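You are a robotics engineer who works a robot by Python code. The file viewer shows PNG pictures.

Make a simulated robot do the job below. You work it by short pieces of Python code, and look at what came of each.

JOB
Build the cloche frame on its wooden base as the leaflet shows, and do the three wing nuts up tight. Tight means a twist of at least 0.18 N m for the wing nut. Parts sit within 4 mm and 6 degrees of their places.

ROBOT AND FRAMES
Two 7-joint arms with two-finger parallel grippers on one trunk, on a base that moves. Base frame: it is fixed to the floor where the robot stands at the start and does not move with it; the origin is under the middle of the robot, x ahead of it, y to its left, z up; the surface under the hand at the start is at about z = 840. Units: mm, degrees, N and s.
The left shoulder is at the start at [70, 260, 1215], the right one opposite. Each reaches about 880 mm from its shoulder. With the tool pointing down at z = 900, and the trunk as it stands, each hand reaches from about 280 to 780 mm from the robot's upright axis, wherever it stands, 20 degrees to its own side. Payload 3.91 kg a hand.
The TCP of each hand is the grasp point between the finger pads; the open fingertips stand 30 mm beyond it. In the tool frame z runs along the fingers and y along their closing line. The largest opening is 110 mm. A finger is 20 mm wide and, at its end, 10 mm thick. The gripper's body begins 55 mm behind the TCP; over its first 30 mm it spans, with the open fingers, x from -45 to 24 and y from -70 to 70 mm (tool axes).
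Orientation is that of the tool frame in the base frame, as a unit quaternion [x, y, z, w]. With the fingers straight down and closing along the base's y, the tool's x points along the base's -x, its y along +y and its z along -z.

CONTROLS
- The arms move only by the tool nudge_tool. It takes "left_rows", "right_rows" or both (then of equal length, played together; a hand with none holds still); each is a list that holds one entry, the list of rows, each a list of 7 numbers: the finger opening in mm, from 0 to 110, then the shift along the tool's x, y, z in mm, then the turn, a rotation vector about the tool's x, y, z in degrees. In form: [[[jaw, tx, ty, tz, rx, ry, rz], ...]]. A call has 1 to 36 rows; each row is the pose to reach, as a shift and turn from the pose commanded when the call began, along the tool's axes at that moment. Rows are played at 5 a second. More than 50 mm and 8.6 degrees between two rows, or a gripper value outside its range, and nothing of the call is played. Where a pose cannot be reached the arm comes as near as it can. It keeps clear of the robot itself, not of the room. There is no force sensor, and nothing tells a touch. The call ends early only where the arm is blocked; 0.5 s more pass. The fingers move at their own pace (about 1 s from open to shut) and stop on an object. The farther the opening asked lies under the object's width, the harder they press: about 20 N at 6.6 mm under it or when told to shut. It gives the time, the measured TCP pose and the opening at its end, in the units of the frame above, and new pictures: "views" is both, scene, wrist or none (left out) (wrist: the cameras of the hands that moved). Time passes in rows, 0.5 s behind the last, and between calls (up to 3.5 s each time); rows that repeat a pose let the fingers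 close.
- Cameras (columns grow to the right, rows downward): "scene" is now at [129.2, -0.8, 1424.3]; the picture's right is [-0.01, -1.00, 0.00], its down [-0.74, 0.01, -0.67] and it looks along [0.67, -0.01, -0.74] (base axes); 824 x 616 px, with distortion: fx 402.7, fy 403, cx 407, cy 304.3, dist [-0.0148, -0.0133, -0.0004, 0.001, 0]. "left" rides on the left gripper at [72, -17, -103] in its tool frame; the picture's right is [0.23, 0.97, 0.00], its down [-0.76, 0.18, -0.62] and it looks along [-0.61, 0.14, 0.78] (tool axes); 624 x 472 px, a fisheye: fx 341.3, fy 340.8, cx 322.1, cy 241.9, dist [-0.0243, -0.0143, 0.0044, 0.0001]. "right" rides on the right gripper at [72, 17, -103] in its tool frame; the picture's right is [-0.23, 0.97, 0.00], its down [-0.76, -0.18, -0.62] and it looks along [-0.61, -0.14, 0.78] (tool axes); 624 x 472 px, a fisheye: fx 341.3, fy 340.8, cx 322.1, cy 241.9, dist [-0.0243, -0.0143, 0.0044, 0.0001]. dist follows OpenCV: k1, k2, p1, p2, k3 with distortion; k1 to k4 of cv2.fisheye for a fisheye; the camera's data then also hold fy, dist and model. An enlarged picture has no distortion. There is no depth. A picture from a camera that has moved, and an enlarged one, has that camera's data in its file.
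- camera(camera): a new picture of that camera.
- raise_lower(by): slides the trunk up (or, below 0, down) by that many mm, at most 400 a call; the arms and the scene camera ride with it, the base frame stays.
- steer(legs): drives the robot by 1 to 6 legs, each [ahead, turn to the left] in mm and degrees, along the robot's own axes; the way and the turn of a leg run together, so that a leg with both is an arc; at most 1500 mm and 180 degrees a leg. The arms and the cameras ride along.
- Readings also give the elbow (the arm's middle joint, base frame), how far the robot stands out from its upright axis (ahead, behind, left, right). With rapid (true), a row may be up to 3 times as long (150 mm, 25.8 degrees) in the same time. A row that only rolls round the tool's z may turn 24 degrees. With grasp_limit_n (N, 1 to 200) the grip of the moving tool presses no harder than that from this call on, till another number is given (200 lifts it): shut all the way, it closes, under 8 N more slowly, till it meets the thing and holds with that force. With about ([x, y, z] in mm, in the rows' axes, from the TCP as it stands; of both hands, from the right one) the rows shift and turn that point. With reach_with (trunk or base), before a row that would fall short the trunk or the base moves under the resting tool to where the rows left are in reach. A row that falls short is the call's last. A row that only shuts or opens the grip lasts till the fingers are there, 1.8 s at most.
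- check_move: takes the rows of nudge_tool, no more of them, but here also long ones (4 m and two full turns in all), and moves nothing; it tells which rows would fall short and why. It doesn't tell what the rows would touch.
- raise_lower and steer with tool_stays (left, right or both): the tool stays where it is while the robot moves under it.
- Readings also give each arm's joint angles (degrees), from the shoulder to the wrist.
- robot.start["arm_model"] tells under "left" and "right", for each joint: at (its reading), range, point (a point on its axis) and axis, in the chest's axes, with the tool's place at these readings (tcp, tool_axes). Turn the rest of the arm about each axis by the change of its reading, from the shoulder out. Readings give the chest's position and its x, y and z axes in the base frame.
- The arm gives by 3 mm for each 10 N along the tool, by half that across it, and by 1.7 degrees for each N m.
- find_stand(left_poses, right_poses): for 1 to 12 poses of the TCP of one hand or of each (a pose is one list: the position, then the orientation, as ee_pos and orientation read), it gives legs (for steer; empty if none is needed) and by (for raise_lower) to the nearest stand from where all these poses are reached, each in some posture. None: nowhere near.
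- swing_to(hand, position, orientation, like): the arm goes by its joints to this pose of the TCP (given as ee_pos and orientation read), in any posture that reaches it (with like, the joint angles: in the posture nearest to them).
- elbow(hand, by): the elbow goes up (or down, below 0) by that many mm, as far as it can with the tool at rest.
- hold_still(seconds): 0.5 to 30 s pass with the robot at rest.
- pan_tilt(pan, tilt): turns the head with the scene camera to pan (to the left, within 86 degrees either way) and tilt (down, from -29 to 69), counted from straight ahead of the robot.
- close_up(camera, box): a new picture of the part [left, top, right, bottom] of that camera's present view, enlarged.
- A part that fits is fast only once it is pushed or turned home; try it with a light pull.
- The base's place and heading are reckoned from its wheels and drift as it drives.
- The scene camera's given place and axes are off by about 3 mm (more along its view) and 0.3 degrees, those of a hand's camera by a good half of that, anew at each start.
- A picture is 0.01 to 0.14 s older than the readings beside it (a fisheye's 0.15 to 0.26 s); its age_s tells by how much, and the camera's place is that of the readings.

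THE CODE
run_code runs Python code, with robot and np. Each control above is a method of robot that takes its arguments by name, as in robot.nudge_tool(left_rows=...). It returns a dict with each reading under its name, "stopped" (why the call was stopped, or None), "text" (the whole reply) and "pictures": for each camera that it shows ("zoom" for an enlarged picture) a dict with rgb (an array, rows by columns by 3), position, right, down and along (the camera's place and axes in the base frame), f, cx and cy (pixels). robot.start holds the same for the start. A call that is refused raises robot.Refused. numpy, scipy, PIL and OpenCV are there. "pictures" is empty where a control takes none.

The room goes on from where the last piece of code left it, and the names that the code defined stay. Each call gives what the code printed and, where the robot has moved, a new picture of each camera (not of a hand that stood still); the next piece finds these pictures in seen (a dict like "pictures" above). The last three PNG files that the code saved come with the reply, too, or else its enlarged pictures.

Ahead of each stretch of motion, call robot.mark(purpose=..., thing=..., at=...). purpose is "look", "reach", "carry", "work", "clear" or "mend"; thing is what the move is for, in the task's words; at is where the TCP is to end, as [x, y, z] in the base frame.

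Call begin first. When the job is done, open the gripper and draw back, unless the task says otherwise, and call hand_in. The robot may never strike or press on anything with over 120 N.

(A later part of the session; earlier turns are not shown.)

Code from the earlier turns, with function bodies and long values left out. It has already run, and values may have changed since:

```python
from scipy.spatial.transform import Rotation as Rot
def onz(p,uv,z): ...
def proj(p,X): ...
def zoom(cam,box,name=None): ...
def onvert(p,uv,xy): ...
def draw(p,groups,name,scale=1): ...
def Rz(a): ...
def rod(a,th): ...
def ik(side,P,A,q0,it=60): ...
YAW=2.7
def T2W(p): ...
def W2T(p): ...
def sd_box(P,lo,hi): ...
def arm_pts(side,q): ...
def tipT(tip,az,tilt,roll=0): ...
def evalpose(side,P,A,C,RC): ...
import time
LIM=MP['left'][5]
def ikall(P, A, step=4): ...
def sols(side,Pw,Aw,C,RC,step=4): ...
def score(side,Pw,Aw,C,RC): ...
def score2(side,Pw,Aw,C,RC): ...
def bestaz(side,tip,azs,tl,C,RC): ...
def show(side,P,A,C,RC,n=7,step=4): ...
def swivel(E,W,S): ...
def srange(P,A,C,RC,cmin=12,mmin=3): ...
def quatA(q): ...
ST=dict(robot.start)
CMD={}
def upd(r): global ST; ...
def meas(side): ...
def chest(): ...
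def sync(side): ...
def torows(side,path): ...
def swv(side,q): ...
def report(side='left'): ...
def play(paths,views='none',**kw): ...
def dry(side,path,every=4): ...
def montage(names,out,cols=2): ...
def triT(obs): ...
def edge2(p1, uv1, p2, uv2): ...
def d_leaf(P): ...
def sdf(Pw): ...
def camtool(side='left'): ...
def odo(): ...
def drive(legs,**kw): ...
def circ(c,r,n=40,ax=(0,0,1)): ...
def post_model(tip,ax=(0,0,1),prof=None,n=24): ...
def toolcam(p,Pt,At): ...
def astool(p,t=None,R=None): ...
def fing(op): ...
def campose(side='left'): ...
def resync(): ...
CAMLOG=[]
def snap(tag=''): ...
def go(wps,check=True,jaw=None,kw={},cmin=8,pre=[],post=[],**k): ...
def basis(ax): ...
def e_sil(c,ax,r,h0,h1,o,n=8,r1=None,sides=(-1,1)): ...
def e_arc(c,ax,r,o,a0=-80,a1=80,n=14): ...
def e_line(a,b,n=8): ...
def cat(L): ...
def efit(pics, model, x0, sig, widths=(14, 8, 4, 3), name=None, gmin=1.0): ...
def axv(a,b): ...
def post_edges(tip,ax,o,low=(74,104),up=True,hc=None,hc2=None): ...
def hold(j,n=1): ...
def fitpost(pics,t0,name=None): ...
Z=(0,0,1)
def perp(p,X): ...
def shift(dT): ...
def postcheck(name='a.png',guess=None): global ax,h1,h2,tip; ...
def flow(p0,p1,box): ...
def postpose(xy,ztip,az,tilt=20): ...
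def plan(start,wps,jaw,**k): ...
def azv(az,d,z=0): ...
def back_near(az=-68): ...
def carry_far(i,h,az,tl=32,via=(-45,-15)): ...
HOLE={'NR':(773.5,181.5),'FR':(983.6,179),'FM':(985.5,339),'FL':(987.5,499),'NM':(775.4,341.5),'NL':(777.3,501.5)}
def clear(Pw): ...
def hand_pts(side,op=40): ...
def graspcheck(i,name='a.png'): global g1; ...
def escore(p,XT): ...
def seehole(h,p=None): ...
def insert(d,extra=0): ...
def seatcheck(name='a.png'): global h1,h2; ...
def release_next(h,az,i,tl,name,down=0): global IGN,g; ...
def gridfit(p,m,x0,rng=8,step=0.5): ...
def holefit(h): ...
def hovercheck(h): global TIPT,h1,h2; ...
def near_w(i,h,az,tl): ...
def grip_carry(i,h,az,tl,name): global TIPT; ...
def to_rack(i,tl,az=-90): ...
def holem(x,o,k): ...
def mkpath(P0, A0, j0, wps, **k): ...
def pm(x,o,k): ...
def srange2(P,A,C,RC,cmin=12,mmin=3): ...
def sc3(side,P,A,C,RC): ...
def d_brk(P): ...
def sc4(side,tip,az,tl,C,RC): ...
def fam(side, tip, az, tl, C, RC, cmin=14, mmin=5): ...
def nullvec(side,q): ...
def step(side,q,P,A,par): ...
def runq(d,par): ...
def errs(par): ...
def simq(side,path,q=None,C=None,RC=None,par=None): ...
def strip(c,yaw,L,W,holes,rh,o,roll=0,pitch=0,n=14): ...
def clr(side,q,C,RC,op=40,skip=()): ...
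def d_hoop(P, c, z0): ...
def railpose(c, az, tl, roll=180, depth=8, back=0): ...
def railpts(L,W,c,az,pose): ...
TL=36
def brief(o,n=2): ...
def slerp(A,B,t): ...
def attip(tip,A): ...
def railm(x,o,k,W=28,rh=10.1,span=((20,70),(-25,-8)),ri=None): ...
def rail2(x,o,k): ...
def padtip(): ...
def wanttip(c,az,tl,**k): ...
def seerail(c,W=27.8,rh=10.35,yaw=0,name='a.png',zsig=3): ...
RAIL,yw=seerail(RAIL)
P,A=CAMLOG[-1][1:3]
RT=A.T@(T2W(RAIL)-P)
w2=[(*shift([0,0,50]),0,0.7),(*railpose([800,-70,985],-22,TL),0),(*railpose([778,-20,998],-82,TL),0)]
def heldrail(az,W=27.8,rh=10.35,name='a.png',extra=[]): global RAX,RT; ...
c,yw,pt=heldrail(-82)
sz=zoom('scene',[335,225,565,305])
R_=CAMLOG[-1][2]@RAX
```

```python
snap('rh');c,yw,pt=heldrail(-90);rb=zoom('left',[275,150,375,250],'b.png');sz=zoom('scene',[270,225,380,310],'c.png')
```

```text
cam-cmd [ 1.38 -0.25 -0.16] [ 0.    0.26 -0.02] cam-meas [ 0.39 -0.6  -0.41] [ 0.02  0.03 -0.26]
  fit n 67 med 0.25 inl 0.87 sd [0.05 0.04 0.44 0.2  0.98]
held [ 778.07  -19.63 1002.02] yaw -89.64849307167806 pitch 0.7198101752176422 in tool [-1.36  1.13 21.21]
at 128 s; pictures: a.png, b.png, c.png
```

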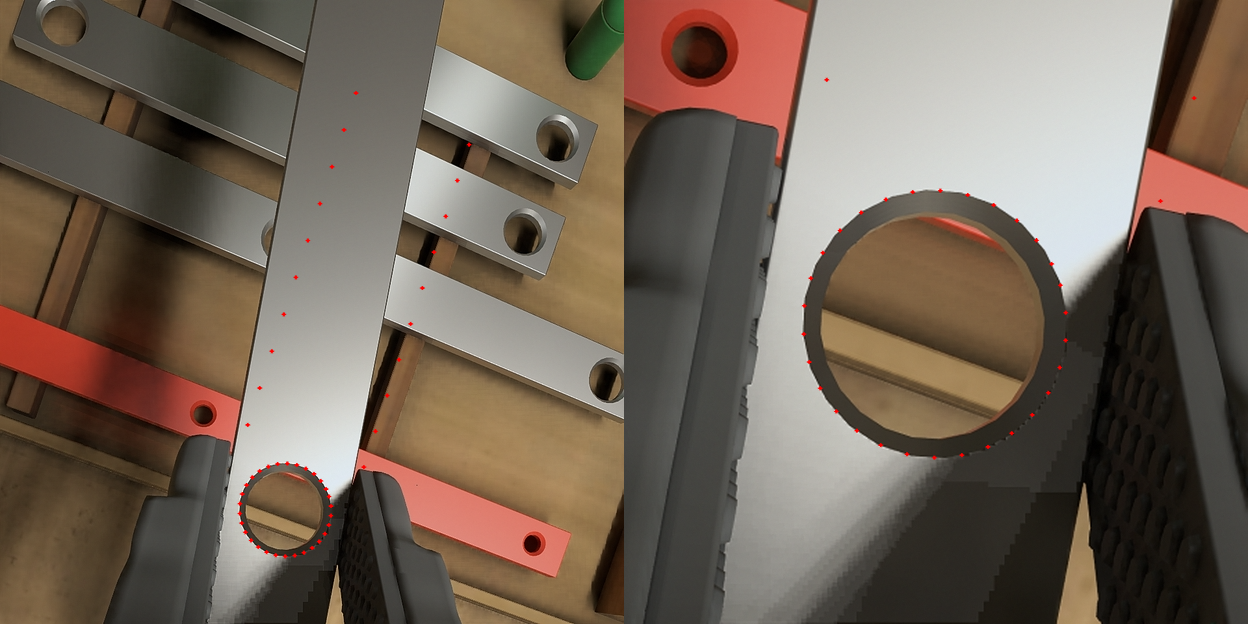

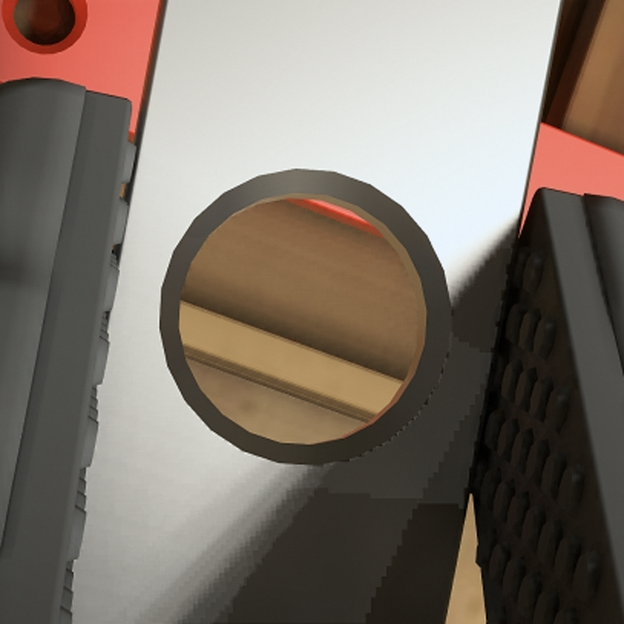

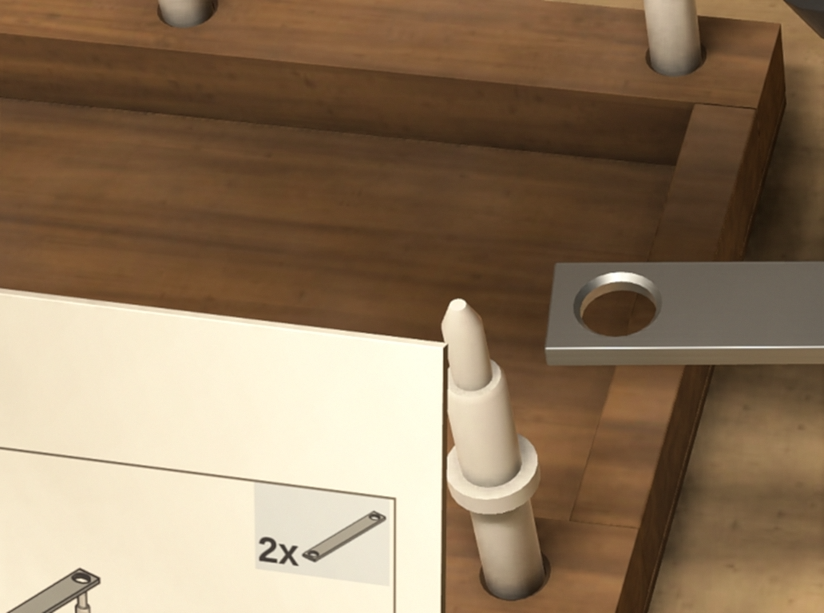

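```python
GRIPW=28
_hp=hand_pts
def hand_pts(side,op=40): return _hp(side,GRIPW if op==0 else op)
r=go([(*railpose([775,40,998],-90,TL),0),(*railpose([774,300,998],-90.3,TL),0),(*railpose([773.5,342,991],-90.3,TL),0,0.6)],v=33,w=5,blend=20,cmin=3,post=[0])
snap('rh');c,yw,pt=heldrail(-90);rb=zoom('left',[275,150,375,250],'b.png');sz=zoom('scene',[270,225,380,310],'c.png')
```

```text
15 rows; sim end [ 103.   59. -128.   79.  -44.   43. -143.] sw37 min (4.1, 'held', 'postNL') every row is in reach
t 131.0 left tipT [773.83 335.81 988.63] err [ 0.24 -0.7  -0.25] [0.0, -0.07, 0.26] open 27.8 q [103.5, 59.2, -129.1, 79.0, -42.4, 42.4, -142.1] sw 37 clr (4.6, 'held', 'postNL') cz 1299.5 stopped None
cam-cmd [ 1.82 -1.61 -0.29] [ 0.06 -0.18  0.28] cam-meas [ 1.58 -0.91 -0.04] [ 0.05 -0.11  0.02]
  fit n 82 med 0.24 inl 1.00 sd [0.04 0.03 0.29 0.07 0.51]
held [774.3  341.17 994.67] yaw -90.24990106742854 pitch 1.5698817834991696 in tool [-1.48  1.14 21.39]
at 131 s; pictures: scene, left, a.png, b.png, c.png
```

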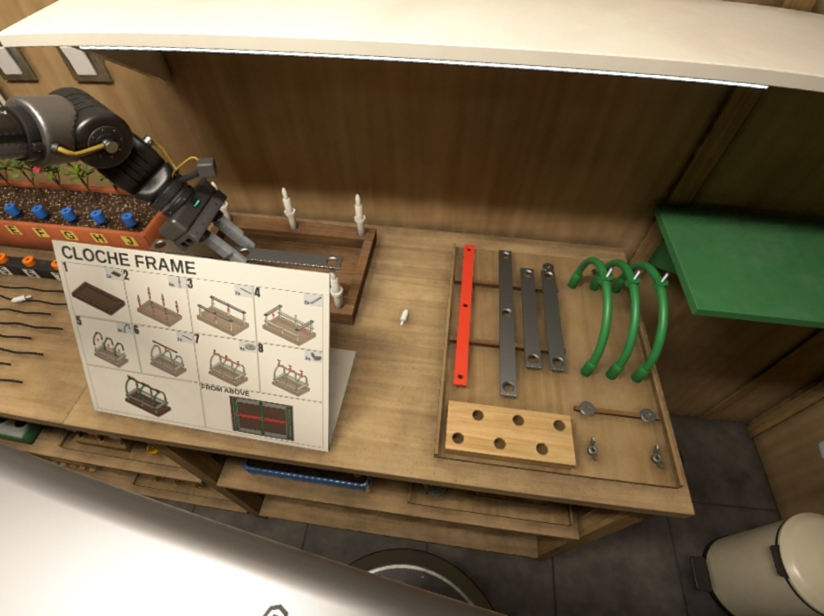

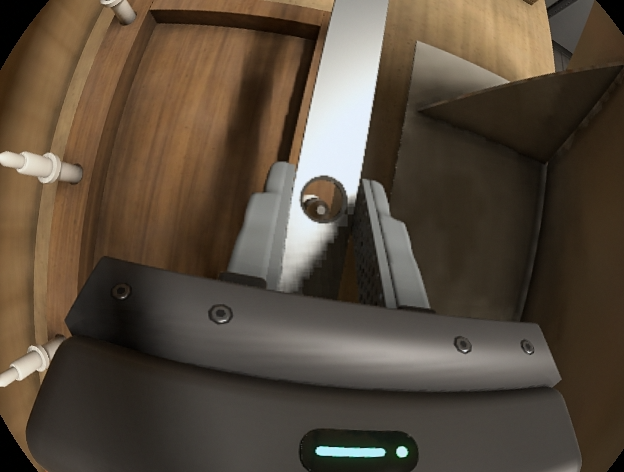

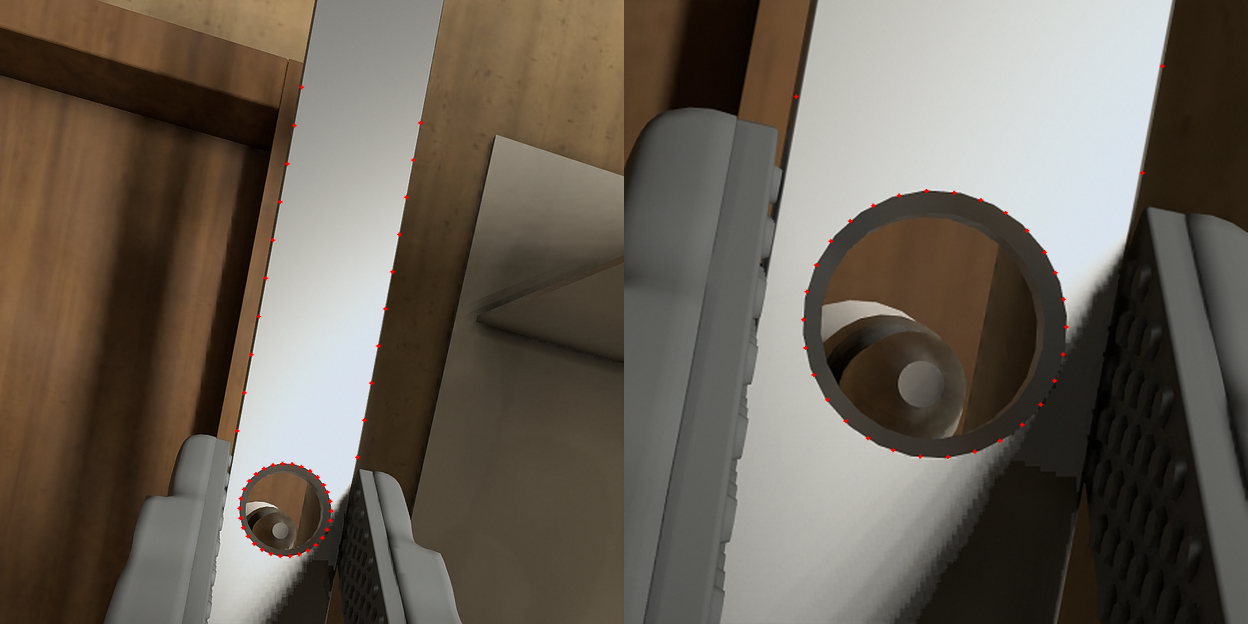

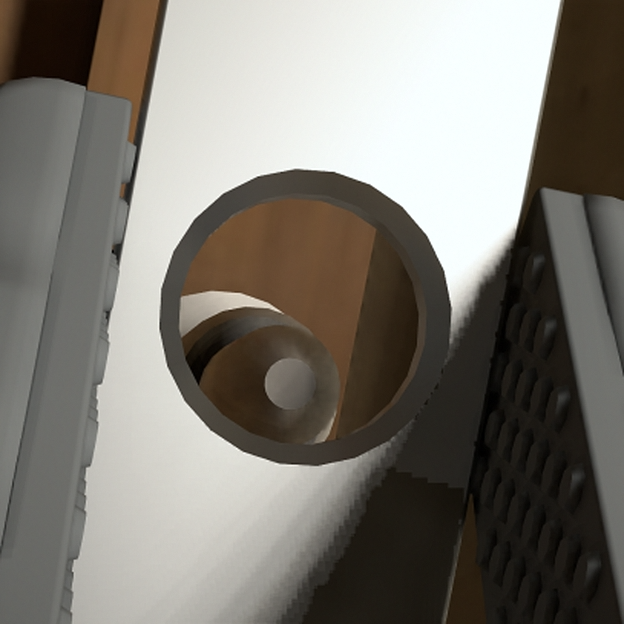

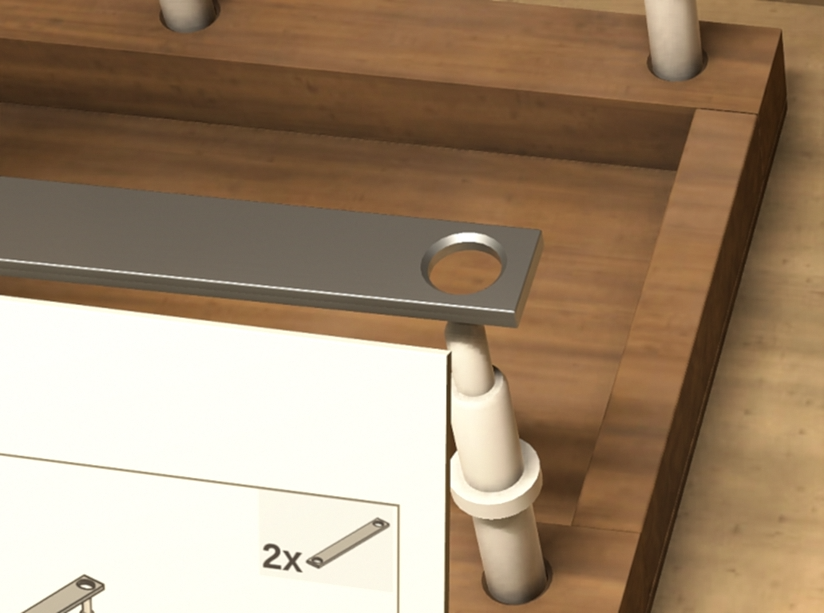

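```python
def fittip(p,uv,z=982,name=None):
    x=efit([p],lambda x,o,k:e_arc(x[:3],Z,x[3],o,-180,160,18),[*onz(p,uv,z),2],[1,1,.01,.3],widths=(4,3,2),name=name);return W2T(x[:3]),x[3]
t,rr=fittip(rb,(289,383));print(t,rr,'hole - pin',c-t)
ba=zoom('left',[60,0,350,280],'a.png')
def baseyaw(p,lines,y0=0):
    m=lambda x,o,k:cat([e_line(T2W([X+x[1+i]+(ya-343)*-np.tan(np.radians(x[0])),ya,876]),T2W([X+x[1+i]+(yb-343)*-np.tan(np.radians(x[0])),yb,876]),25) for i,(X,ya,yb) in enumerate(lines)])
    x=efit([p],m,[y0]+[0]*len(lines),[1]+[4]*len(lines),widths=(8,4,3),name='a.png');print('base yaw',x);return x
baseyaw(ba,[(794,190,290),(964,200,410)],-0.3)
print('scene end hole',W2T(onz(sz,(463,263),c[2])),'pin NR',W2T(onvert(sz,(470,325),onz(sz,(516,580),876))))
```

```text
fit n 18 med 0.01 inl 1.00 sd [0.02 0.02 0.01 0.01]
[773.01 345.24 982.  ] 1.9679913355154832 hole - pin [ 1.29 -4.07 12.67]
  fit n 50 med 0.00 inl 1.00 sd [0.06 0.14 0.08]
base yaw [-0.51 -1.03 -2.64]
scene end hole [773.4  184.11 994.67] pin NR [768.69 183.7  977.71]
at 131 s; pictures: a.png
```

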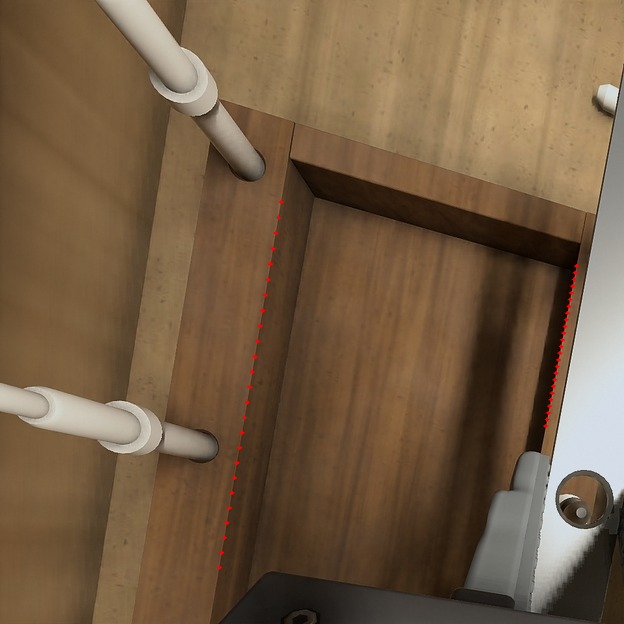

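```python
def moveheld(dT,dyaw=0,pt=None):
    P,A=CMD['left'];c=P+A@(RT if pt is None else pt);An=Rz(dyaw)@A;return c+T2W(dT)-An@(RT if pt is None else pt),An
SKIP={('held','post'+k) for k in HOLE}
r=go([(*moveheld([-1,3.8,-4],-0.25),0,0.7),(*moveheld([-1,3.8,-28],-0.25),0)],v=7,blend=2,cmin=3,post=[0])
snap('rh');c,yw,pt=heldrail(-90);rb=zoom('left',[275,150,375,250],'b.png');sz=zoom('scene',[270,225,380,310],'c.png')
```

```text
8 rows; sim end [  97.   59. -124.   76.  -44.   42. -146.] sw37 min (4.9, 'fing', 'postNM') every row is in reach
t 132.6 left tipT [774.38 340.24 960.28] err [ 1.9  -0.12 -0.55] [0.16, -0.06, 0.0] open 27.8 q [99.3, 58.3, -129.2, 76.2, -39.6, 42.9, -143.7] sw 39 clr (5.3, 'fing', 'postNM') cz 1299.5 stopped None
cam-cmd [1.96 0.04 0.65] [ 0.12 -0.03 -0.01] cam-meas [0.06 0.16 1.2 ] [-0.04  0.04 -0.01]
  fit n 80 med 0.25 inl 0.99 sd [0.04 0.03 0.33 0.08 0.54]
held [773.32 346.65 967.67] yaw -90.76360673033001 pitch 1.5265143607297293 in tool [-1.44  1.15 21.34]
at 133 s; pictures: scene, left, a.png, b.png, c.png
```

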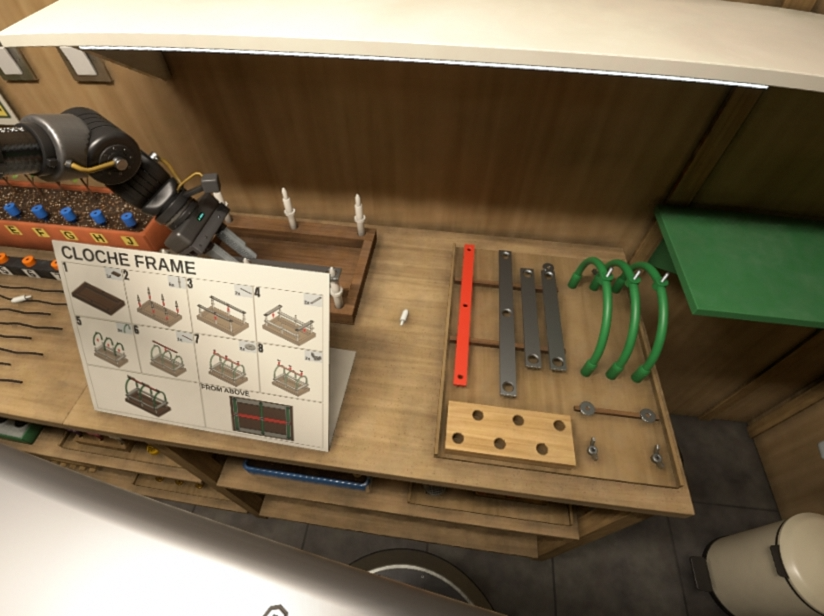

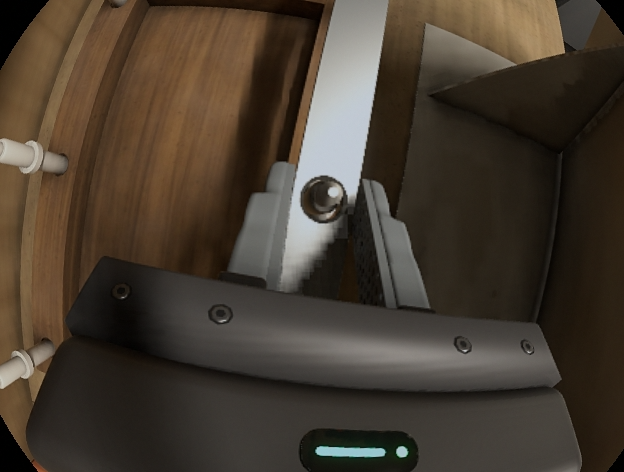

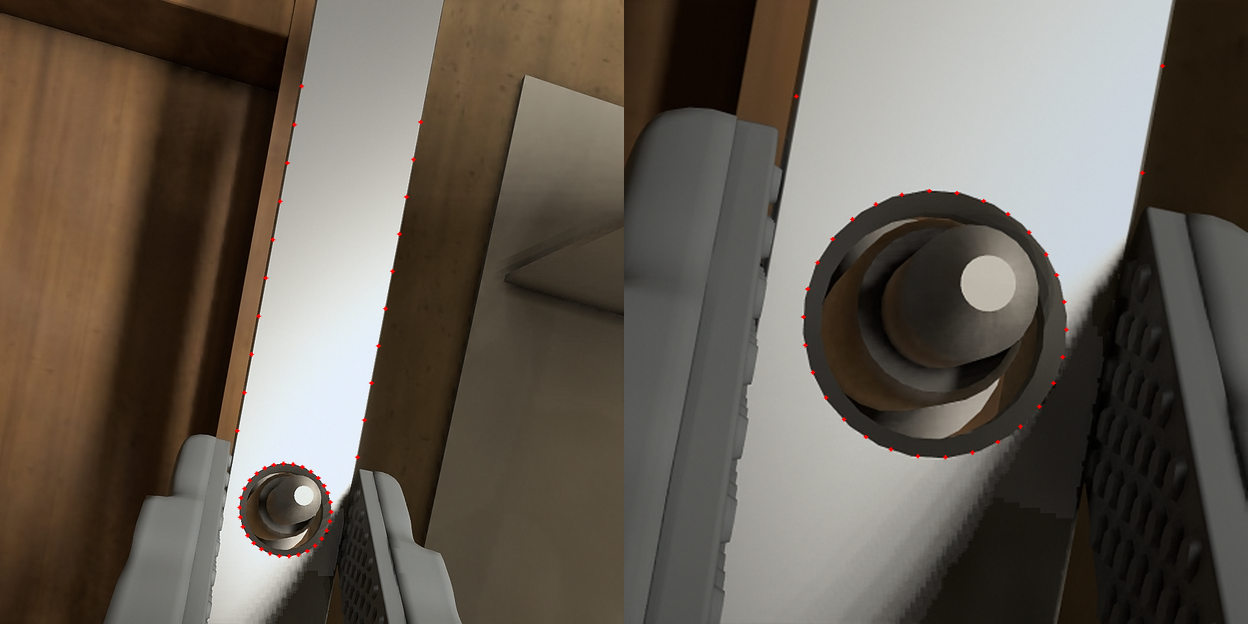

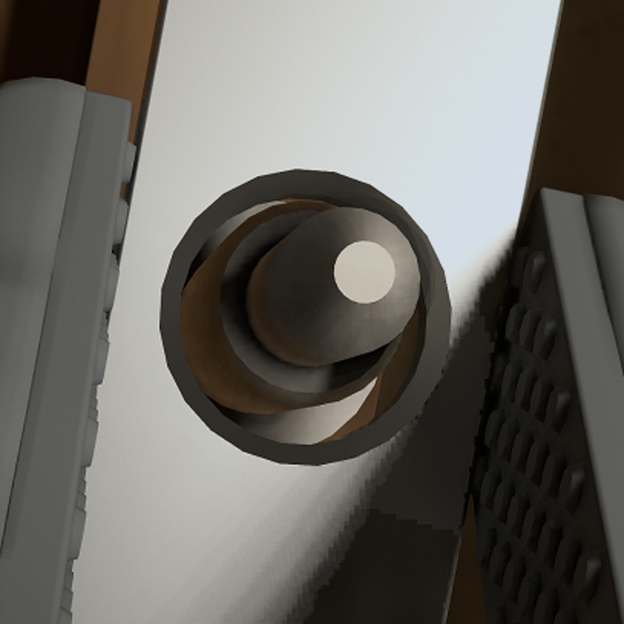

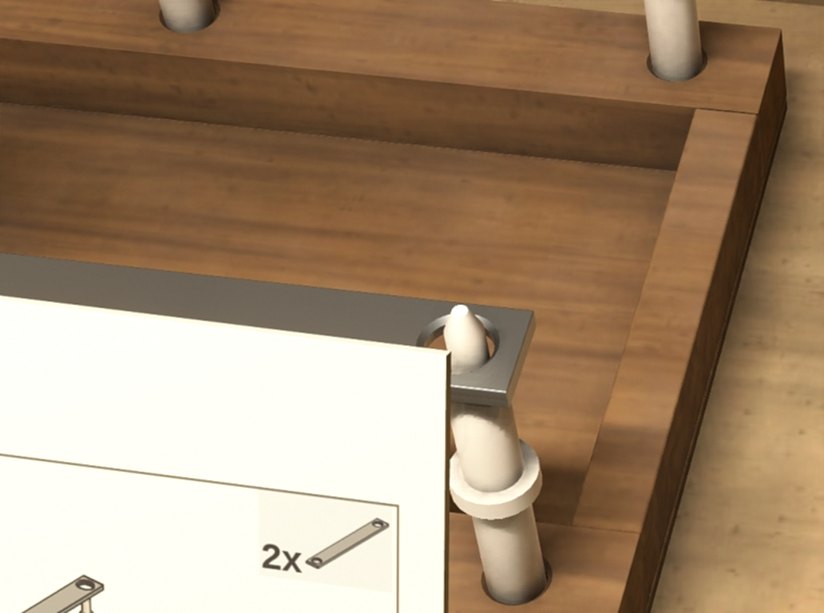

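```python
t,rr=fittip(rb,(364,272),982.5);print(t,rr,'hole - pin',c-t);ba=zoom('left',[40,0,350,280]);by=baseyaw(ba,[(793,200,300),(961.5,220,400)],-0.5)
d=c-t;dy=(by[0]-90)-yw;print(d,dy)
r=go([(*moveheld([-d[0]*.8,-d[1]*.8,-3],dy*0.5),0,0.7),(*moveheld([-d[0]*.8,-d[1]*.8,-16],dy*0.5),0)],v=5,blend=1.5,cmin=3,post=[0])
snap('rh');c,yw,pt=heldrail(-90);sz=zoom('scene',[270,225,380,310],'c.png')
```

```text
fit n 18 med 0.04 inl 1.00 sd [0.01 0.02 0.01 0.01]
[772.03 344.51 982.5 ] 1.9603945362334143 hole - pin [  1.3    2.14 -14.83]
  fit n 50 med 0.01 inl 1.00 sd [0.09 0.19 0.11]
base yaw [-0.5  -1.29 -1.91]
[  1.3    2.14 -14.83] 0.25906058833905377
7 rows; sim end [  94.   59. -124.   75.  -42.   41. -146.] sw38 min (3.9, 'fing', 'postNM') every row is in reach
t 134.1 left tipT [773.64 339.48 944.88] err [2.23 0.82 0.05] [0.16, -0.06, -0.13] open 27.8 q [96.7, 57.9, -128.7, 75.6, -37.8, 42.2, -143.6] sw 40 clr (5.4, 'fing', 'postNM') cz 1299.5 stopped None
cam-cmd [ 0.69  0.53 -1.26] [ 0.2  -0.04 -0.16] cam-meas [-1.54 -0.29 -1.31] [ 0.04  0.02 -0.04]
  fit n 79 med 0.26 inl 1.00 sd [0.04 0.03 0.32 0.07 0.54]
held [770.99 345.45 949.7 ] yaw -90.7833573303155 pitch 1.493446231352531 in tool [-1.46  1.15 21.37]
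at 134 s; pictures: scene, left, f1.png, a.png, c.png
```

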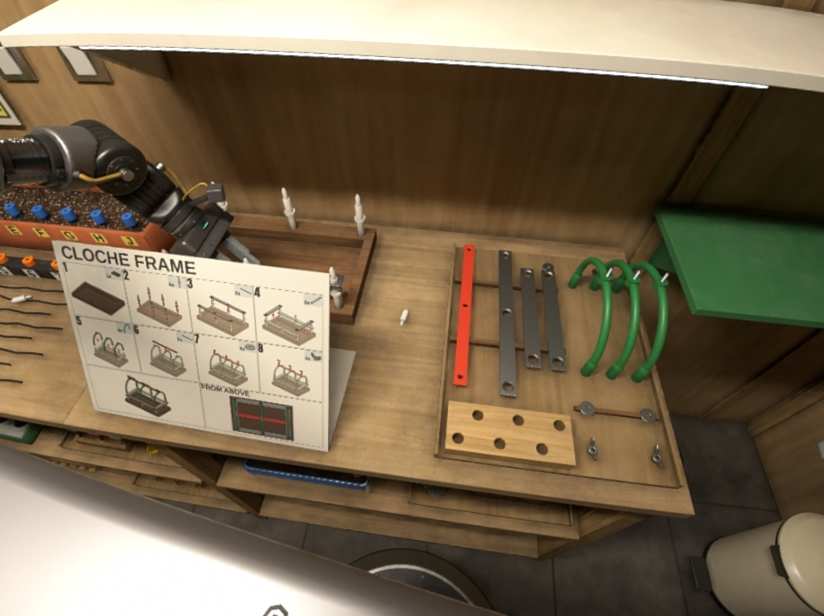

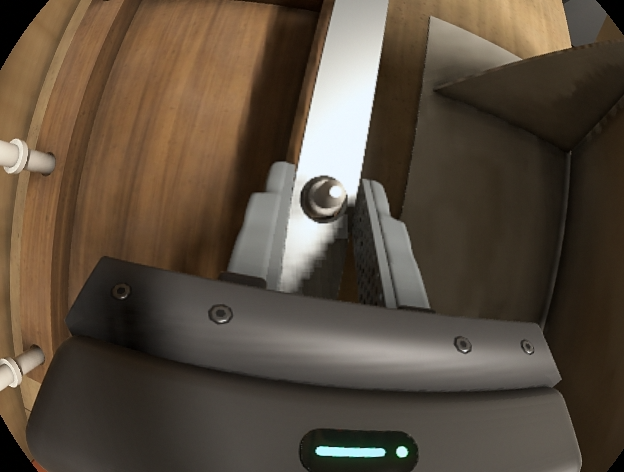

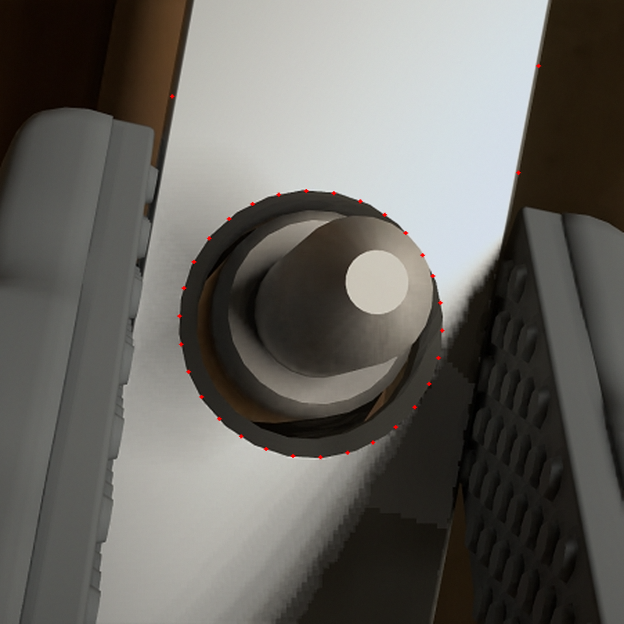

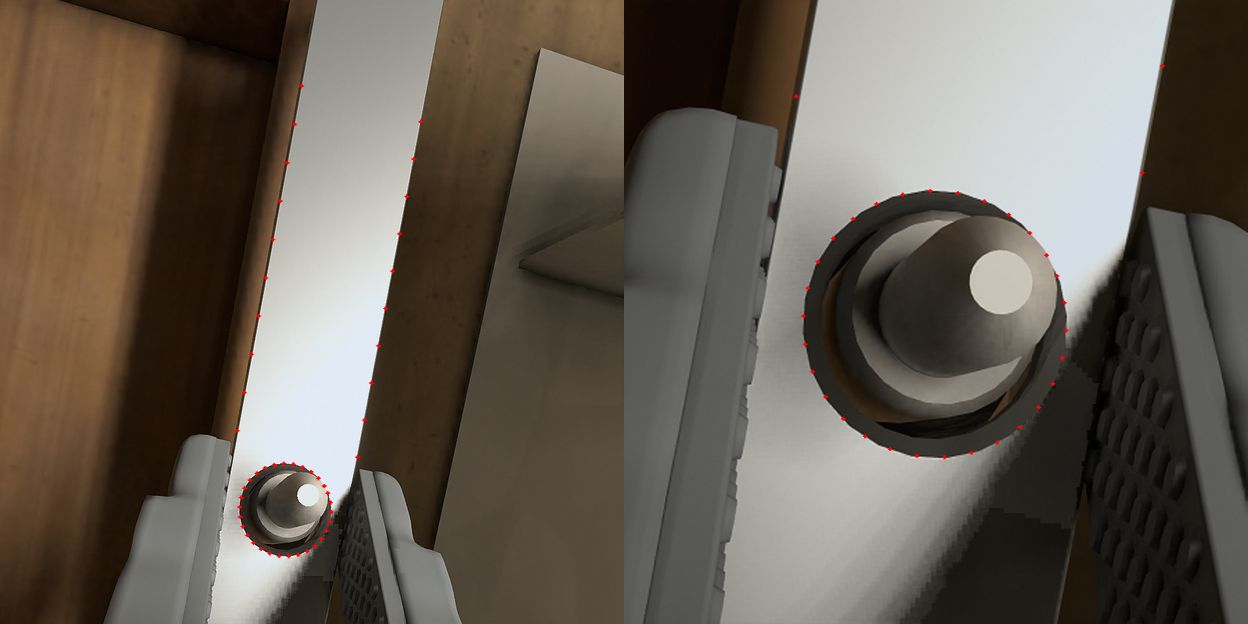

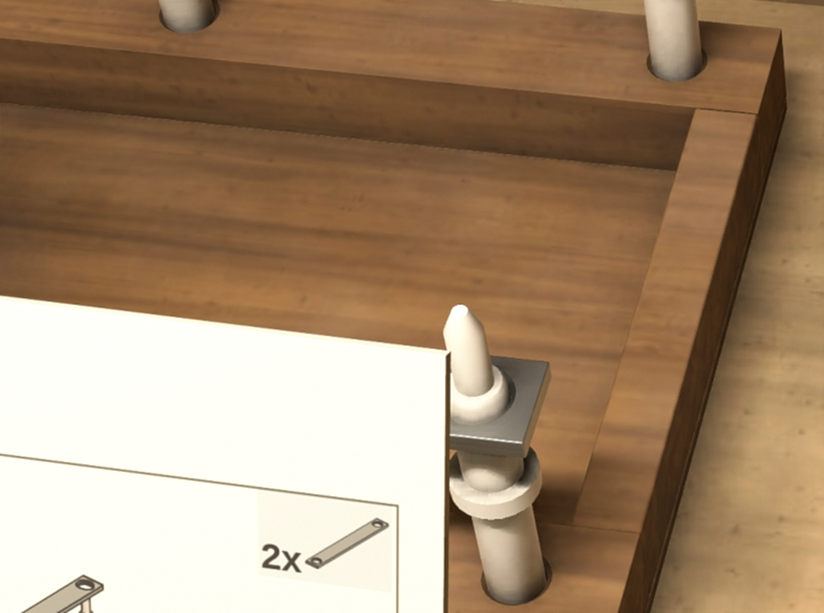

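```python
robot.mark(purpose='carry',thing='first long rail',at=shift([0,0,-24.5])[0].round().tolist())
r=go([(*shift([0,-0.3,-24.5]),0)],v=7,blend=1,cmin=3,post=[0])
snap('rh');c,yw,pt=heldrail(-90);sz=zoom('scene',[270,225,380,310],'c.png')
```

```text
7 rows; sim end [  91.   58. -124.   73.  -39.   41. -146.] sw39 min (3.6, 'fing', 'postNM') every row is in reach
t 135.6 left tipT [772.91 338.75 920.03] err [ 1.5   0.45 -0.35] [0.0, -0.07, -0.13] open 27.8 q [92.8, 56.8, -128.1, 73.5, -35.0, 42.1, -143.8] sw 41 clr (5.4, 'fing', 'postNM') cz 1299.6 stopped None
cam-cmd [ 1.35 -1.06  0.11] [ 0.04 -0.2  -0.15] cam-meas [-0.14 -1.51  0.45] [ 0.03 -0.13 -0.03]
  fit n 76 med 0.23 inl 0.92 sd [0.03 0.03 0.27 0.08 0.51]
held [771.7  343.51 926.39] yaw -90.75616379976326 pitch 1.2086316083116355 in tool [-1.58  1.16 21.54]
at 136 s; pictures: scene, left, f1.png, a.png, c.png
```

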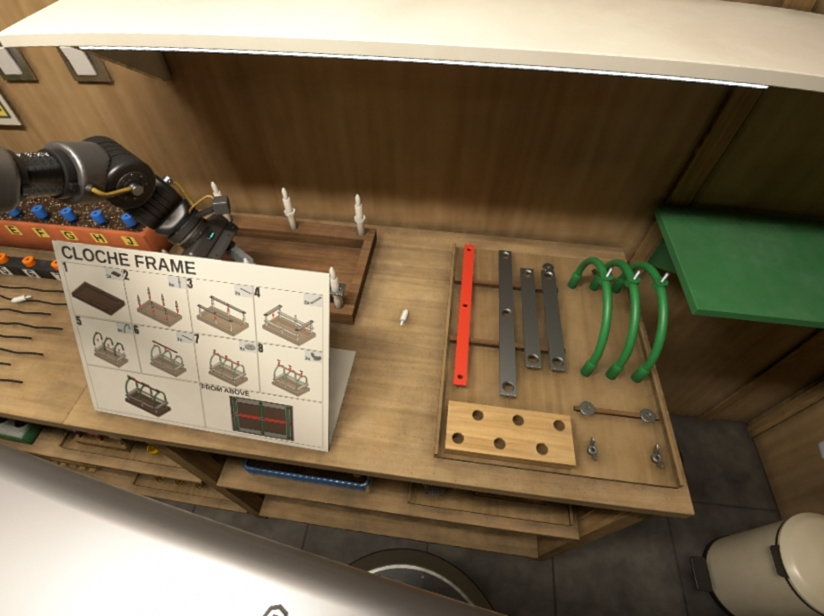

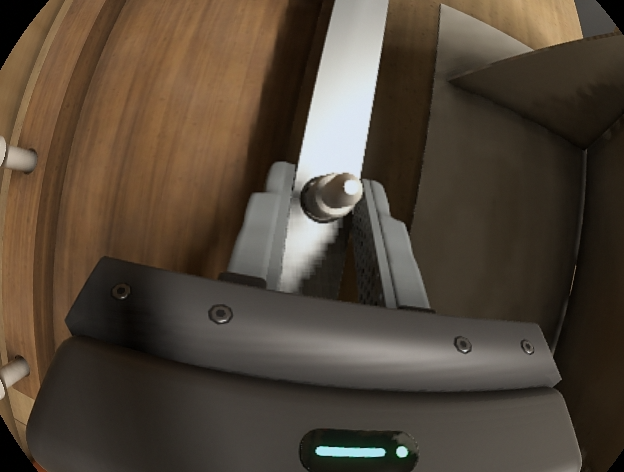

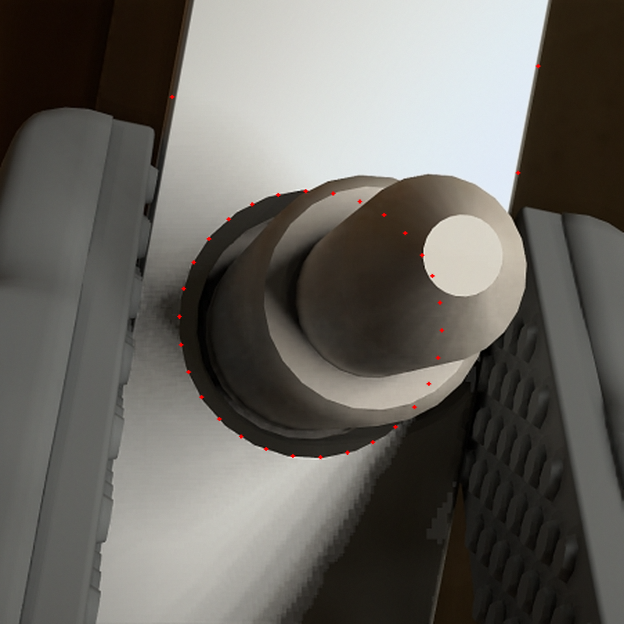

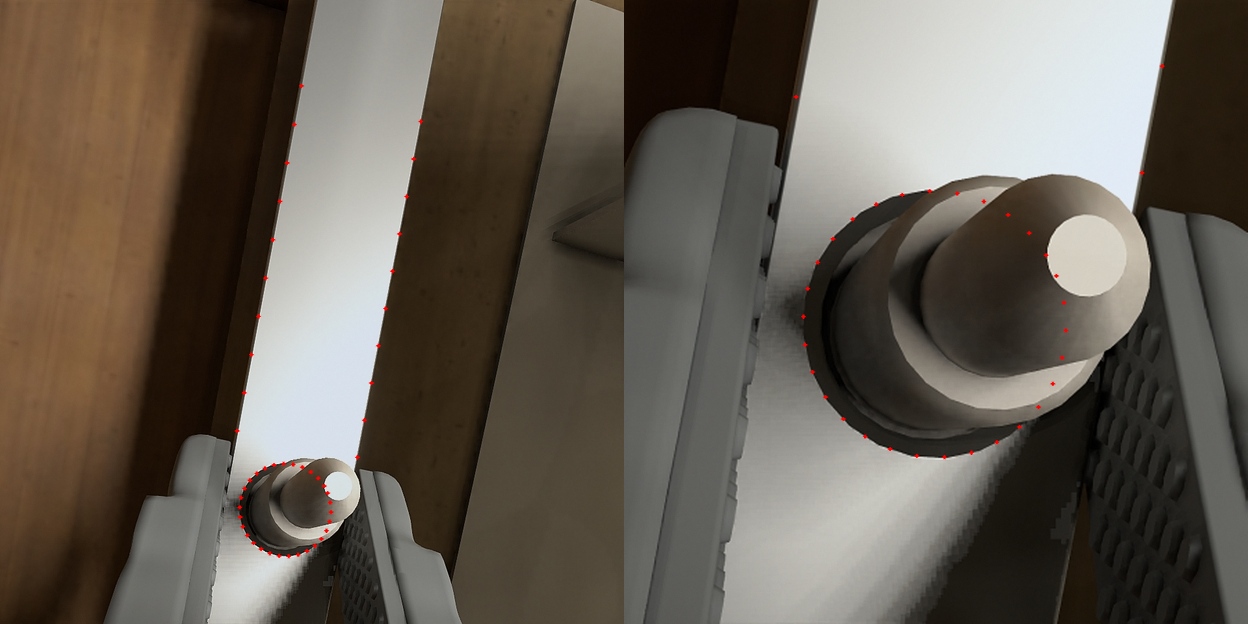

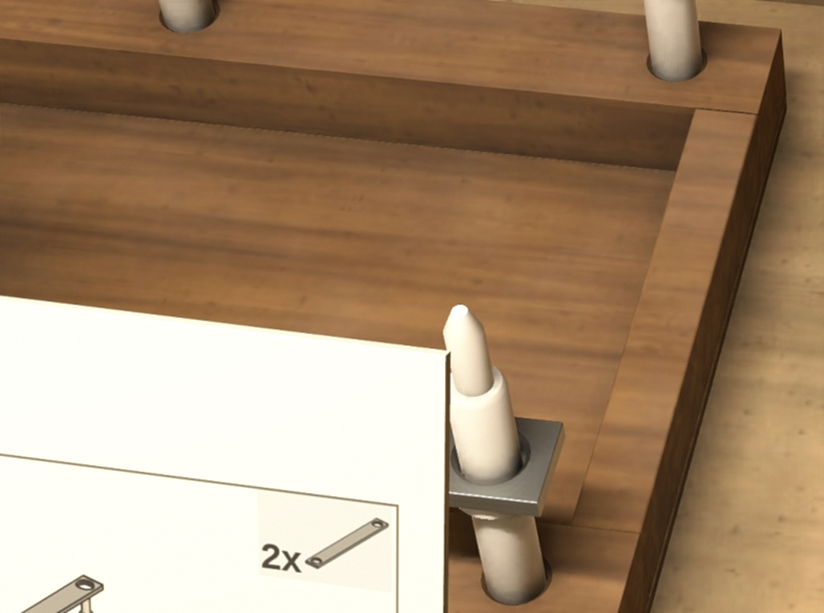

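```python
C0,_=chest();print(C0,ST['robot x, y, heading'],ST['trunk travel left (down, up)'])
c2=np.array([801,-145.5,863.5]);SKIP={('held','post'+k) for k in HOLE}|{('fing','post'+k) for k in HOLE}
def far_w(tl,ro,start):
    f=lambda c,az:railpose(c,az,tl,ro)
    return [(start[0]+[0,0,50],start[1],0,0.7),(*f([830,-100,990],20),0),(*f([900,-30,996],65),0),(*f([975,60,996],90),0),(*f([984,310,996],90),0),(*f([984,343,991],90),0),(*f([984,343,924],90),0)]
t0=time.time();out=[]
for tl in(20,28):
  for ro in(180,0):
    st_=railpose(c2,0,tl,ro);HELD=railpts(350,28,c2,0,st_);pb=plan(st_,far_w(tl,ro,st_),0,v=45,w=8,blend=25)
    for dx in(0,15):
      for h in(-16,-22,-28):
        for cz in(1385,1425):
            C=np.array([C0[0]+dx,C0[1]-dx*.35,cz]);RC=Rz(h);o=sols('left',*st_,C,RC,4)
            if o is None:continue
            q,d,mar,E=o;k=[i for i in range(len(q)) if d[i]>10 and mar[i]>6 and q[i,5]<-70 and q[i,0]>0 and abs(q[i,2])<60]
            k=sorted(k,key=lambda i:q[i,4])
            for i in ([k[0],k[len(k)//2],k[-1]] if k else []):
                os=simq('left',pb,q[i],C,RC);m=min((x[2] for x in os),key=lambda x:x[0]);er=max(x[1] for x in os)
                if er<1:out.append((m,tl,ro,dx,h,cz,q[i].round().astype(int).tolist(),os[-1][0].round().astype(int).tolist(),round(min(np.minimum(x[0]-LIM[:,0],LIM[:,1]-x[0]).min() for x in os))))
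print(time.time()-t0,len(out))
for o in sorted(out,key=lambda o:-o[0][0])[:20]:print(o)
```

```text
[ 179.4   -6.6 1299.6] [177.1, -5.6, -5.0] [-810.0, 130.0]
47.747912645339966 64
((8.0, 'body', 'wall'), 20, 0, 0, -28, 1425, [24, -6, -18, 65, 46, -71, 4], [51, 33, 6, 13, 16, -70, 76], 4)
((8.0, 'body', 'wall'), 20, 0, 15, -22, 1425, [25, -9, -24, 62, 43, -71, 8], [55, 29, -4, 10, 0, -69, 92], 6)
((4.9, 'elb', 'leaf'), 20, 180, 15, -22, 1425, [25, -7, -27, 63, 37, -73, -164], [55, 29, -4, 10, 0, -69, -88], 7)
((4.6, 'elb', 'leaf'), 28, 0, 0, -22, 1385, [26, -6, -34, 68, 51, -71, 8], [58, 27, -13, 13, 8, -75, 90], 1)
((4.1, 'elb', 'leaf'), 28, 180, 0, -28, 1425, [22, 1, -32, 70, 39, -71, -156], [51, 32, -6, 13, 9, -70, -91], 4)
((3.6, 'elb', 'leaf'), 20, 0, 15, -28, 1425, [22, -8, -17, 68, 54, -70, -4], [46, 30, 13, 23, 33, -72, 58], 0)
((2.6, 'elb', 'leaf'), 20, 180, 0, -22, 1385, [28, -5, -31, 67, 39, -80, -164], [57, 28, -2, 14, 15, -74, -103], 3)
((2.4, 'elb', 'leaf'), 20, 180, 0, -28, 1425, [24, -3, -23, 67, 38, -75, -164], [51, 33, 7, 14, 16, -70, -104], 5)
((1.7, 'elb', 'leaf'), 20, 0, 15, -28, 1425, [21, 3, -28, 73, 26, -79, 32], [44, 31, 12, 26, 29, -75, 62], 3)
((0.8, 'elb', 'leaf'), 20, 0, 0, -22, 1385, [30, -14, -19, 61, 59, -70, -12], [57, 28, -2, 14, 15, -74, 77], 1)
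((0.8, 'fore', 'leaf'), 28, 180, 0, -22, 1385, [28, 2, -42, 72, 29, -78, -144], [58, 27, -13, 13, 8, -75, -90], 3)
((-0.1, 'elb', 'leaf'), 20, 180, 0, -22, 1385, [32, 4, -32, 69, -27, -82, -100], [54, 31, -4, 20, -5, -78, -83], 5)
((-0.1, 'elb', 'leaf'), 20, 0, 0, -22, 1385, [32, 4, -32, 69, -27, -82, 80], [54, 31, -4, 20, -5, -78, 97], 5)
((-0.3, 'elb', 'leaf'), 28, 180, 0, -22, 1385, [27, -3, -37, 69, 45, -74, -164], [58, 27, -13, 13, 8, -75, -90], 2)
((-0.4, 'elb', 'leaf'), 20, 180, 0, -28, 1385, [25, 7, -26, 78, -6, -86, -120], [41, 34, 8, 37, 9, -86, -99], 1)
((-0.4, 'elb', 'leaf'), 28, 0, 0, -28, 1425, [22, 1, -32, 70, 39, -71, 24], [51, 33, -6, 13, 9, -70, 89], 4)
((-0.5, 'elb', 'leaf'), 20, 0, 0, -28, 1385, [25, 7, -26, 78, -6, -86, 60], [41, 34, 8, 37, 9, -86, 81], 1)
((-0.5, 'elb', 'leaf'), 28, 0, 15, -22, 1385, [24, -8, -33, 70, 58, -70, 0], [52, 26, -8, 23, 31, -78, 68], 0)
((-0.7, 'elb', 'leaf'), 20, 180, 0, -22, 1385, [29, 1, -32, 71, 7, -83, -132], [56, 28, -2, 17, 13, -76, -101], 5)
((-0.8, 'elb', 'leaf'), 20, 180, 0, -28, 1385, [24, 4, -29, 77, 26, -86, -148], [44, 32, 7, 32, 27, -83, -115], 0)
at 136 s; pictures: none, as the robot has not moved
```

```python
def rolled(c,az,tl,ro,phi):
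    P,A=railpose(c,az,tl,ro);R=Rz(YAW)@Rot.from_euler('y',-phi,degrees=True).as_matrix()@Rz(-YAW);cw=T2W(c);return cw+R@(P-cw),R@A
print(W2T(rolled([984,343,990],-90,25,180,10)[1][:,2]))
HELD=None
for tl in(15,25,35):
 for phi in(8,14):
  for h in(-25,-35,-45):
    row=[]
    for cz in(1200,1260,1320):
        C=np.array([C0[0]+15,C0[1]-8,cz]);RC=Rz(h)
        row.append([srange2(*rolled([984,343,z],-90,tl,180,phi),C,RC,8) for z in(990,925)])
    print(tl,phi,h,row)
```

```text
[ 0.16 -0.42 -0.89]
15 8 -25 [[None, (50, 53, 40, -168)], [None, (52, 56, 27, -168)], [None, (59, 62, 15, -168)]]
15 8 -35 [[None, (41, 41, 37, -168)], [None, (43, 48, 23, -168)], [None, (53, 68, 18, 168)]]
15 8 -45 [[None, (43, 58, 31, -168)], [None, (45, 50, 17, -168)], [None, (49, 60, 18, 160)]]
15 14 -25 [[None, (28, 43, 53, -164)], [None, (31, 48, 42, -168)], [None, (-2, 53, 54, 158)]]
15 14 -35 [[None, (25, 25, 45, -168)], [None, (29, 35, 39, -168)], [None, (6, 44, 51, 168)]]
15 14 -45 [[None, (30, 62, 49, -168)], [None, (33, 52, 32, -168)], [None, (2, 42, 51, 164)]]
25 8 -25 [[None, (57, 62, 43, -156)], [None, (59, 68, 39, -168)], [None, (62, 87, 32, -164)]]
25 8 -35 [[None, None], [None, (54, 54, 29, -168)], [None, (58, 63, 16, -168)]]
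25 8 -45 [[None, (53, 62, 38, -168)], [None, (55, 93, 34, 166)], [None, None]]
25 14 -25 [[(40, 42, 10, -168), (39, 45, 57, -162)], [None, (42, 84, 52, 168)], [None, (48, 55, 33, -168)]]
25 14 -35 [[None, None], [None, (29, 42, 47, 168)], [None, (43, 64, 36, 166)]]
25 14 -45 [[None, (40, 61, 50, -168)], [None, (32, 60, 54, 164)], [None, (49, 59, 18, -160)]]
35 8 -25 [[None, (60, 88, 41, -150)], [(65, 87, 14, -168), (56, 84, 44, -132)], [None, (56, 90, 45, -128)]]
35 8 -35 [[None, None], [None, (57, 71, 41, -148)], [None, (56, 84, 40, -158)]]
35 8 -45 [[(56, 63, 15, -126), (57, 63, 45, -130)], [None, (57, 69, 39, -168)], [None, (68, 93, 39, -164)]]
35 14 -25 [[(48, 50, 26, -168), (47, 50, 56, -150)], [(47, 49, 16, -158), (50, 55, 60, -138)], [None, (52, 87, 55, -168)]]
35 14 -35 [[(65, 65, 23, 168), (64, 94, 30, 168)], [(64, 90, 12, 162), (48, 48, 53, -168)], [None, (52, 56, 40, -168)]]
35 14 -45 [[(48, 64, 22, -130), (48, 95, 60, -150)], [(67, 67, 8, 166), (50, 88, 51, 166)], [None, None]]
at 136 s; pictures: none, as the robot has not moved
```

```python
def evalfar(side,C,RC,tl,phi,az=90,X=984,Y=343):
    # simulate last part of the carry and the descent from each start posture
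    best=[]
    for ro in(0,180):
        f=lambda c:rolled(c,az,tl,ro,phi);st_=f([X-15,Y-200,996]);o=sols(side,*st_,C,RC,8)
        if o is None:continue
        path=[(0,*f(c)) for c in([X,Y-130,996],[X,Y-65,996],[X,Y,993],[X,Y,960],[X,Y,924])]
        q,d,mar,E=o;k=[i for i in range(len(q)) if d[i]>8 and mar[i]>5 and q[i,0]>0 and abs(q[i,6])<140]
        for i in k[::max(1,len(k)//4)]:
            qq=q[i];m=(1e9,);mm=99
            for j,P,A in path:
                qq,e=ik(side,RC.T@(P-C),RC.T@A,qq,15)
                if e>1:m=(-99,);break
                m=min(m,clr(side,qq,C,RC,0,skip={('body','wall'),('fing','wall'),('fl','wall'),('w6','wall')}),key=lambda x:x[0]);mm=min(mm,np.minimum(qq-LIM[:,0],LIM[:,1]-qq).min())
                if m[0]<8:break
            if m[0]>=8:best.append((min(m[0],mm*3+6),m,ro,q[i].round().astype(int).tolist(),qq.round().astype(int).tolist()))
    return max(best,key=lambda x:x[0]) if best else None
t0=time.time();out=[]
for side,stands in(('left',[(rx,ry,h) for rx in(195,) for ry in(-100,-50,-10,40,90) for h in(-15,-22,-30,-40)]),('right',[(180,-6,h) for h in(40,48,56,64)])):
    for rx,ry,h in stands:
        for cz in(1340,1400):
            for tl in(15,28,40):
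                for phi in(0,8):
                    b=evalfar(side,np.array([rx,ry,cz]),Rz(h),tl,phi)
                    if b:out.append((round(b[0]),side,rx,ry,h,cz,tl,phi,*b[1:]))
print(time.time()-t0)
for side in('left','right'):
    for o in sorted([o for o in out if o[1]==side],key=lambda o:-o[0])[:16]:print(o)
```

```text
54.304712533950806
(32, 'left', 195, -10, -22, 1400, 40, 8, (31.5, 'body', 'postFM'), 180, [59, 18, -26, 32, -53, -100, -12], [53, 34, -39, 25, -38, -73, -29])
(31, 'left', 195, -100, -15, 1340, 40, 8, (30.6, 'elb', 'leaf'), 180, [66, 18, -28, 29, -63, -99, -12], [63, 31, -44, 16, -32, -68, -44])
(31, 'left', 195, -100, -22, 1340, 40, 0, (30.8, 'body', 'postFM'), 180, [65, 25, -14, 25, -71, -107, -12], [60, 39, -34, 16, -33, -74, -51])
(31, 'left', 195, -50, -22, 1340, 40, 0, (30.8, 'body', 'postFM'), 180, [67, 20, -17, 22, -67, -107, -12], [59, 37, -33, 21, -42, -80, -40])
(31, 'left', 195, -10, -22, 1400, 40, 0, (30.8, 'body', 'postFM'), 180, [57, 17, -27, 33, -24, -103, -44], [57, 26, -30, 10, -4, -74, -70])
(31, 'left', 195, 40, -22, 1400, 40, 0, (30.6, 'elb', 'leaf'), 180, [61, 10, -33, 23, -11, -100, -52], [56, 24, -32, 15, -11, -80, -60])
(29, 'left', 195, -50, -22, 1400, 40, 8, (28.8, 'elb', 'leaf'), 180, [51, 23, -21, 46, -40, -105, -28], [49, 36, -33, 28, -28, -74, -41])
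(28, 'left', 195, -100, -22, 1400, 40, 8, (27.7, 'elb', 'leaf'), 180, [55, 13, -28, 23, 73, -81, -132], [52, 29, -12, 10, 27, -60, -102])
(27, 'left', 195, 90, -30, 1400, 40, 8, (31.5, 'body', 'postFM'), 180, [58, 17, -18, 31, -57, -107, -4], [46, 36, -26, 37, -55, -86, -10])
(26, 'left', 195, -100, -30, 1400, 40, 0, (26.2, 'elb', 'leaf'), 180, [49, 29, -41, 34, 73, -106, -132], [47, 37, -6, 12, 26, -66, -108])
(25, 'left', 195, -100, -15, 1340, 28, 8, (25.0, 'body', 'postFM'), 180, [63, 20, -12, 35, -71, -99, -12], [61, 35, -30, 20, -38, -67, -47])
(25, 'left', 195, -100, -22, 1400, 28, 8, (25.0, 'body', 'postFM'), 180, [46, 27, -2, 52, -54, -101, -28], [48, 41, -19, 24, -31, -65, -52])
(25, 'left', 195, -100, -30, 1400, 28, 8, (25.0, 'body', 'postFM'), 180, [41, 30, 19, 54, -79, -109, -12], [35, 52, -9, 33, -44, -64, -39])
(25, 'left', 195, -50, -15, 1340, 28, 8, (25.0, 'body', 'postFM'), 180, [69, 16, -21, 26, -73, -93, -4], [62, 33, -33, 23, -48, -69, -34])
(25, 'left', 195, -50, -15, 1340, 40, 8, (25.1, 'elb', 'leaf'), 180, [68, 13, -31, 24, -59, -98, -12], [63, 29, -44, 20, -40, -73, -34])
(25, 'left', 195, -50, -15, 1400, 28, 8, (25.0, 'body', 'postFM'), 180, [57, 7, -27, 29, 55, -87, -116], [58, 21, -10, 11, 20, -62, -100])
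(31, 'right', 180, -6, 64, 1400, 40, 8, (31.1, 'fore', 'lamp'), 180, [39, 18, 55, 72, 67, -108, 28], [61, 15, 85, 30, 34, -55, 44])
(27, 'right', 180, -6, 64, 1400, 40, 0, (26.6, 'elb', 'leaf'), 180, [48, 16, 91, 71, -40, -109, 108], [52, 25, 56, 16, -17, -60, 111])
(26, 'right', 180, -6, 64, 1340, 40, 8, (26.3, 'elb', 'lamp'), 180, [6, 73, -5, 83, -53, 3, -132], [51, 44, -34, 39, -53, -7, -155])
(25, 'right', 180, -6, 64, 1400, 28, 8, (25.0, 'body', 'postFM'), 180, [35, 21, 38, 72, 73, -108, 36], [60, 15, 66, 25, 36, -53, 59])
(21, 'right', 180, -6, 64, 1400, 15, 8, (20.7, 'body', 'postFM'), 0, [39, 16, 67, 74, -62, -106, -36], [57, 25, 12, 15, -20, -58, -38])
at 136 s; pictures: none, as the robot has not moved
```

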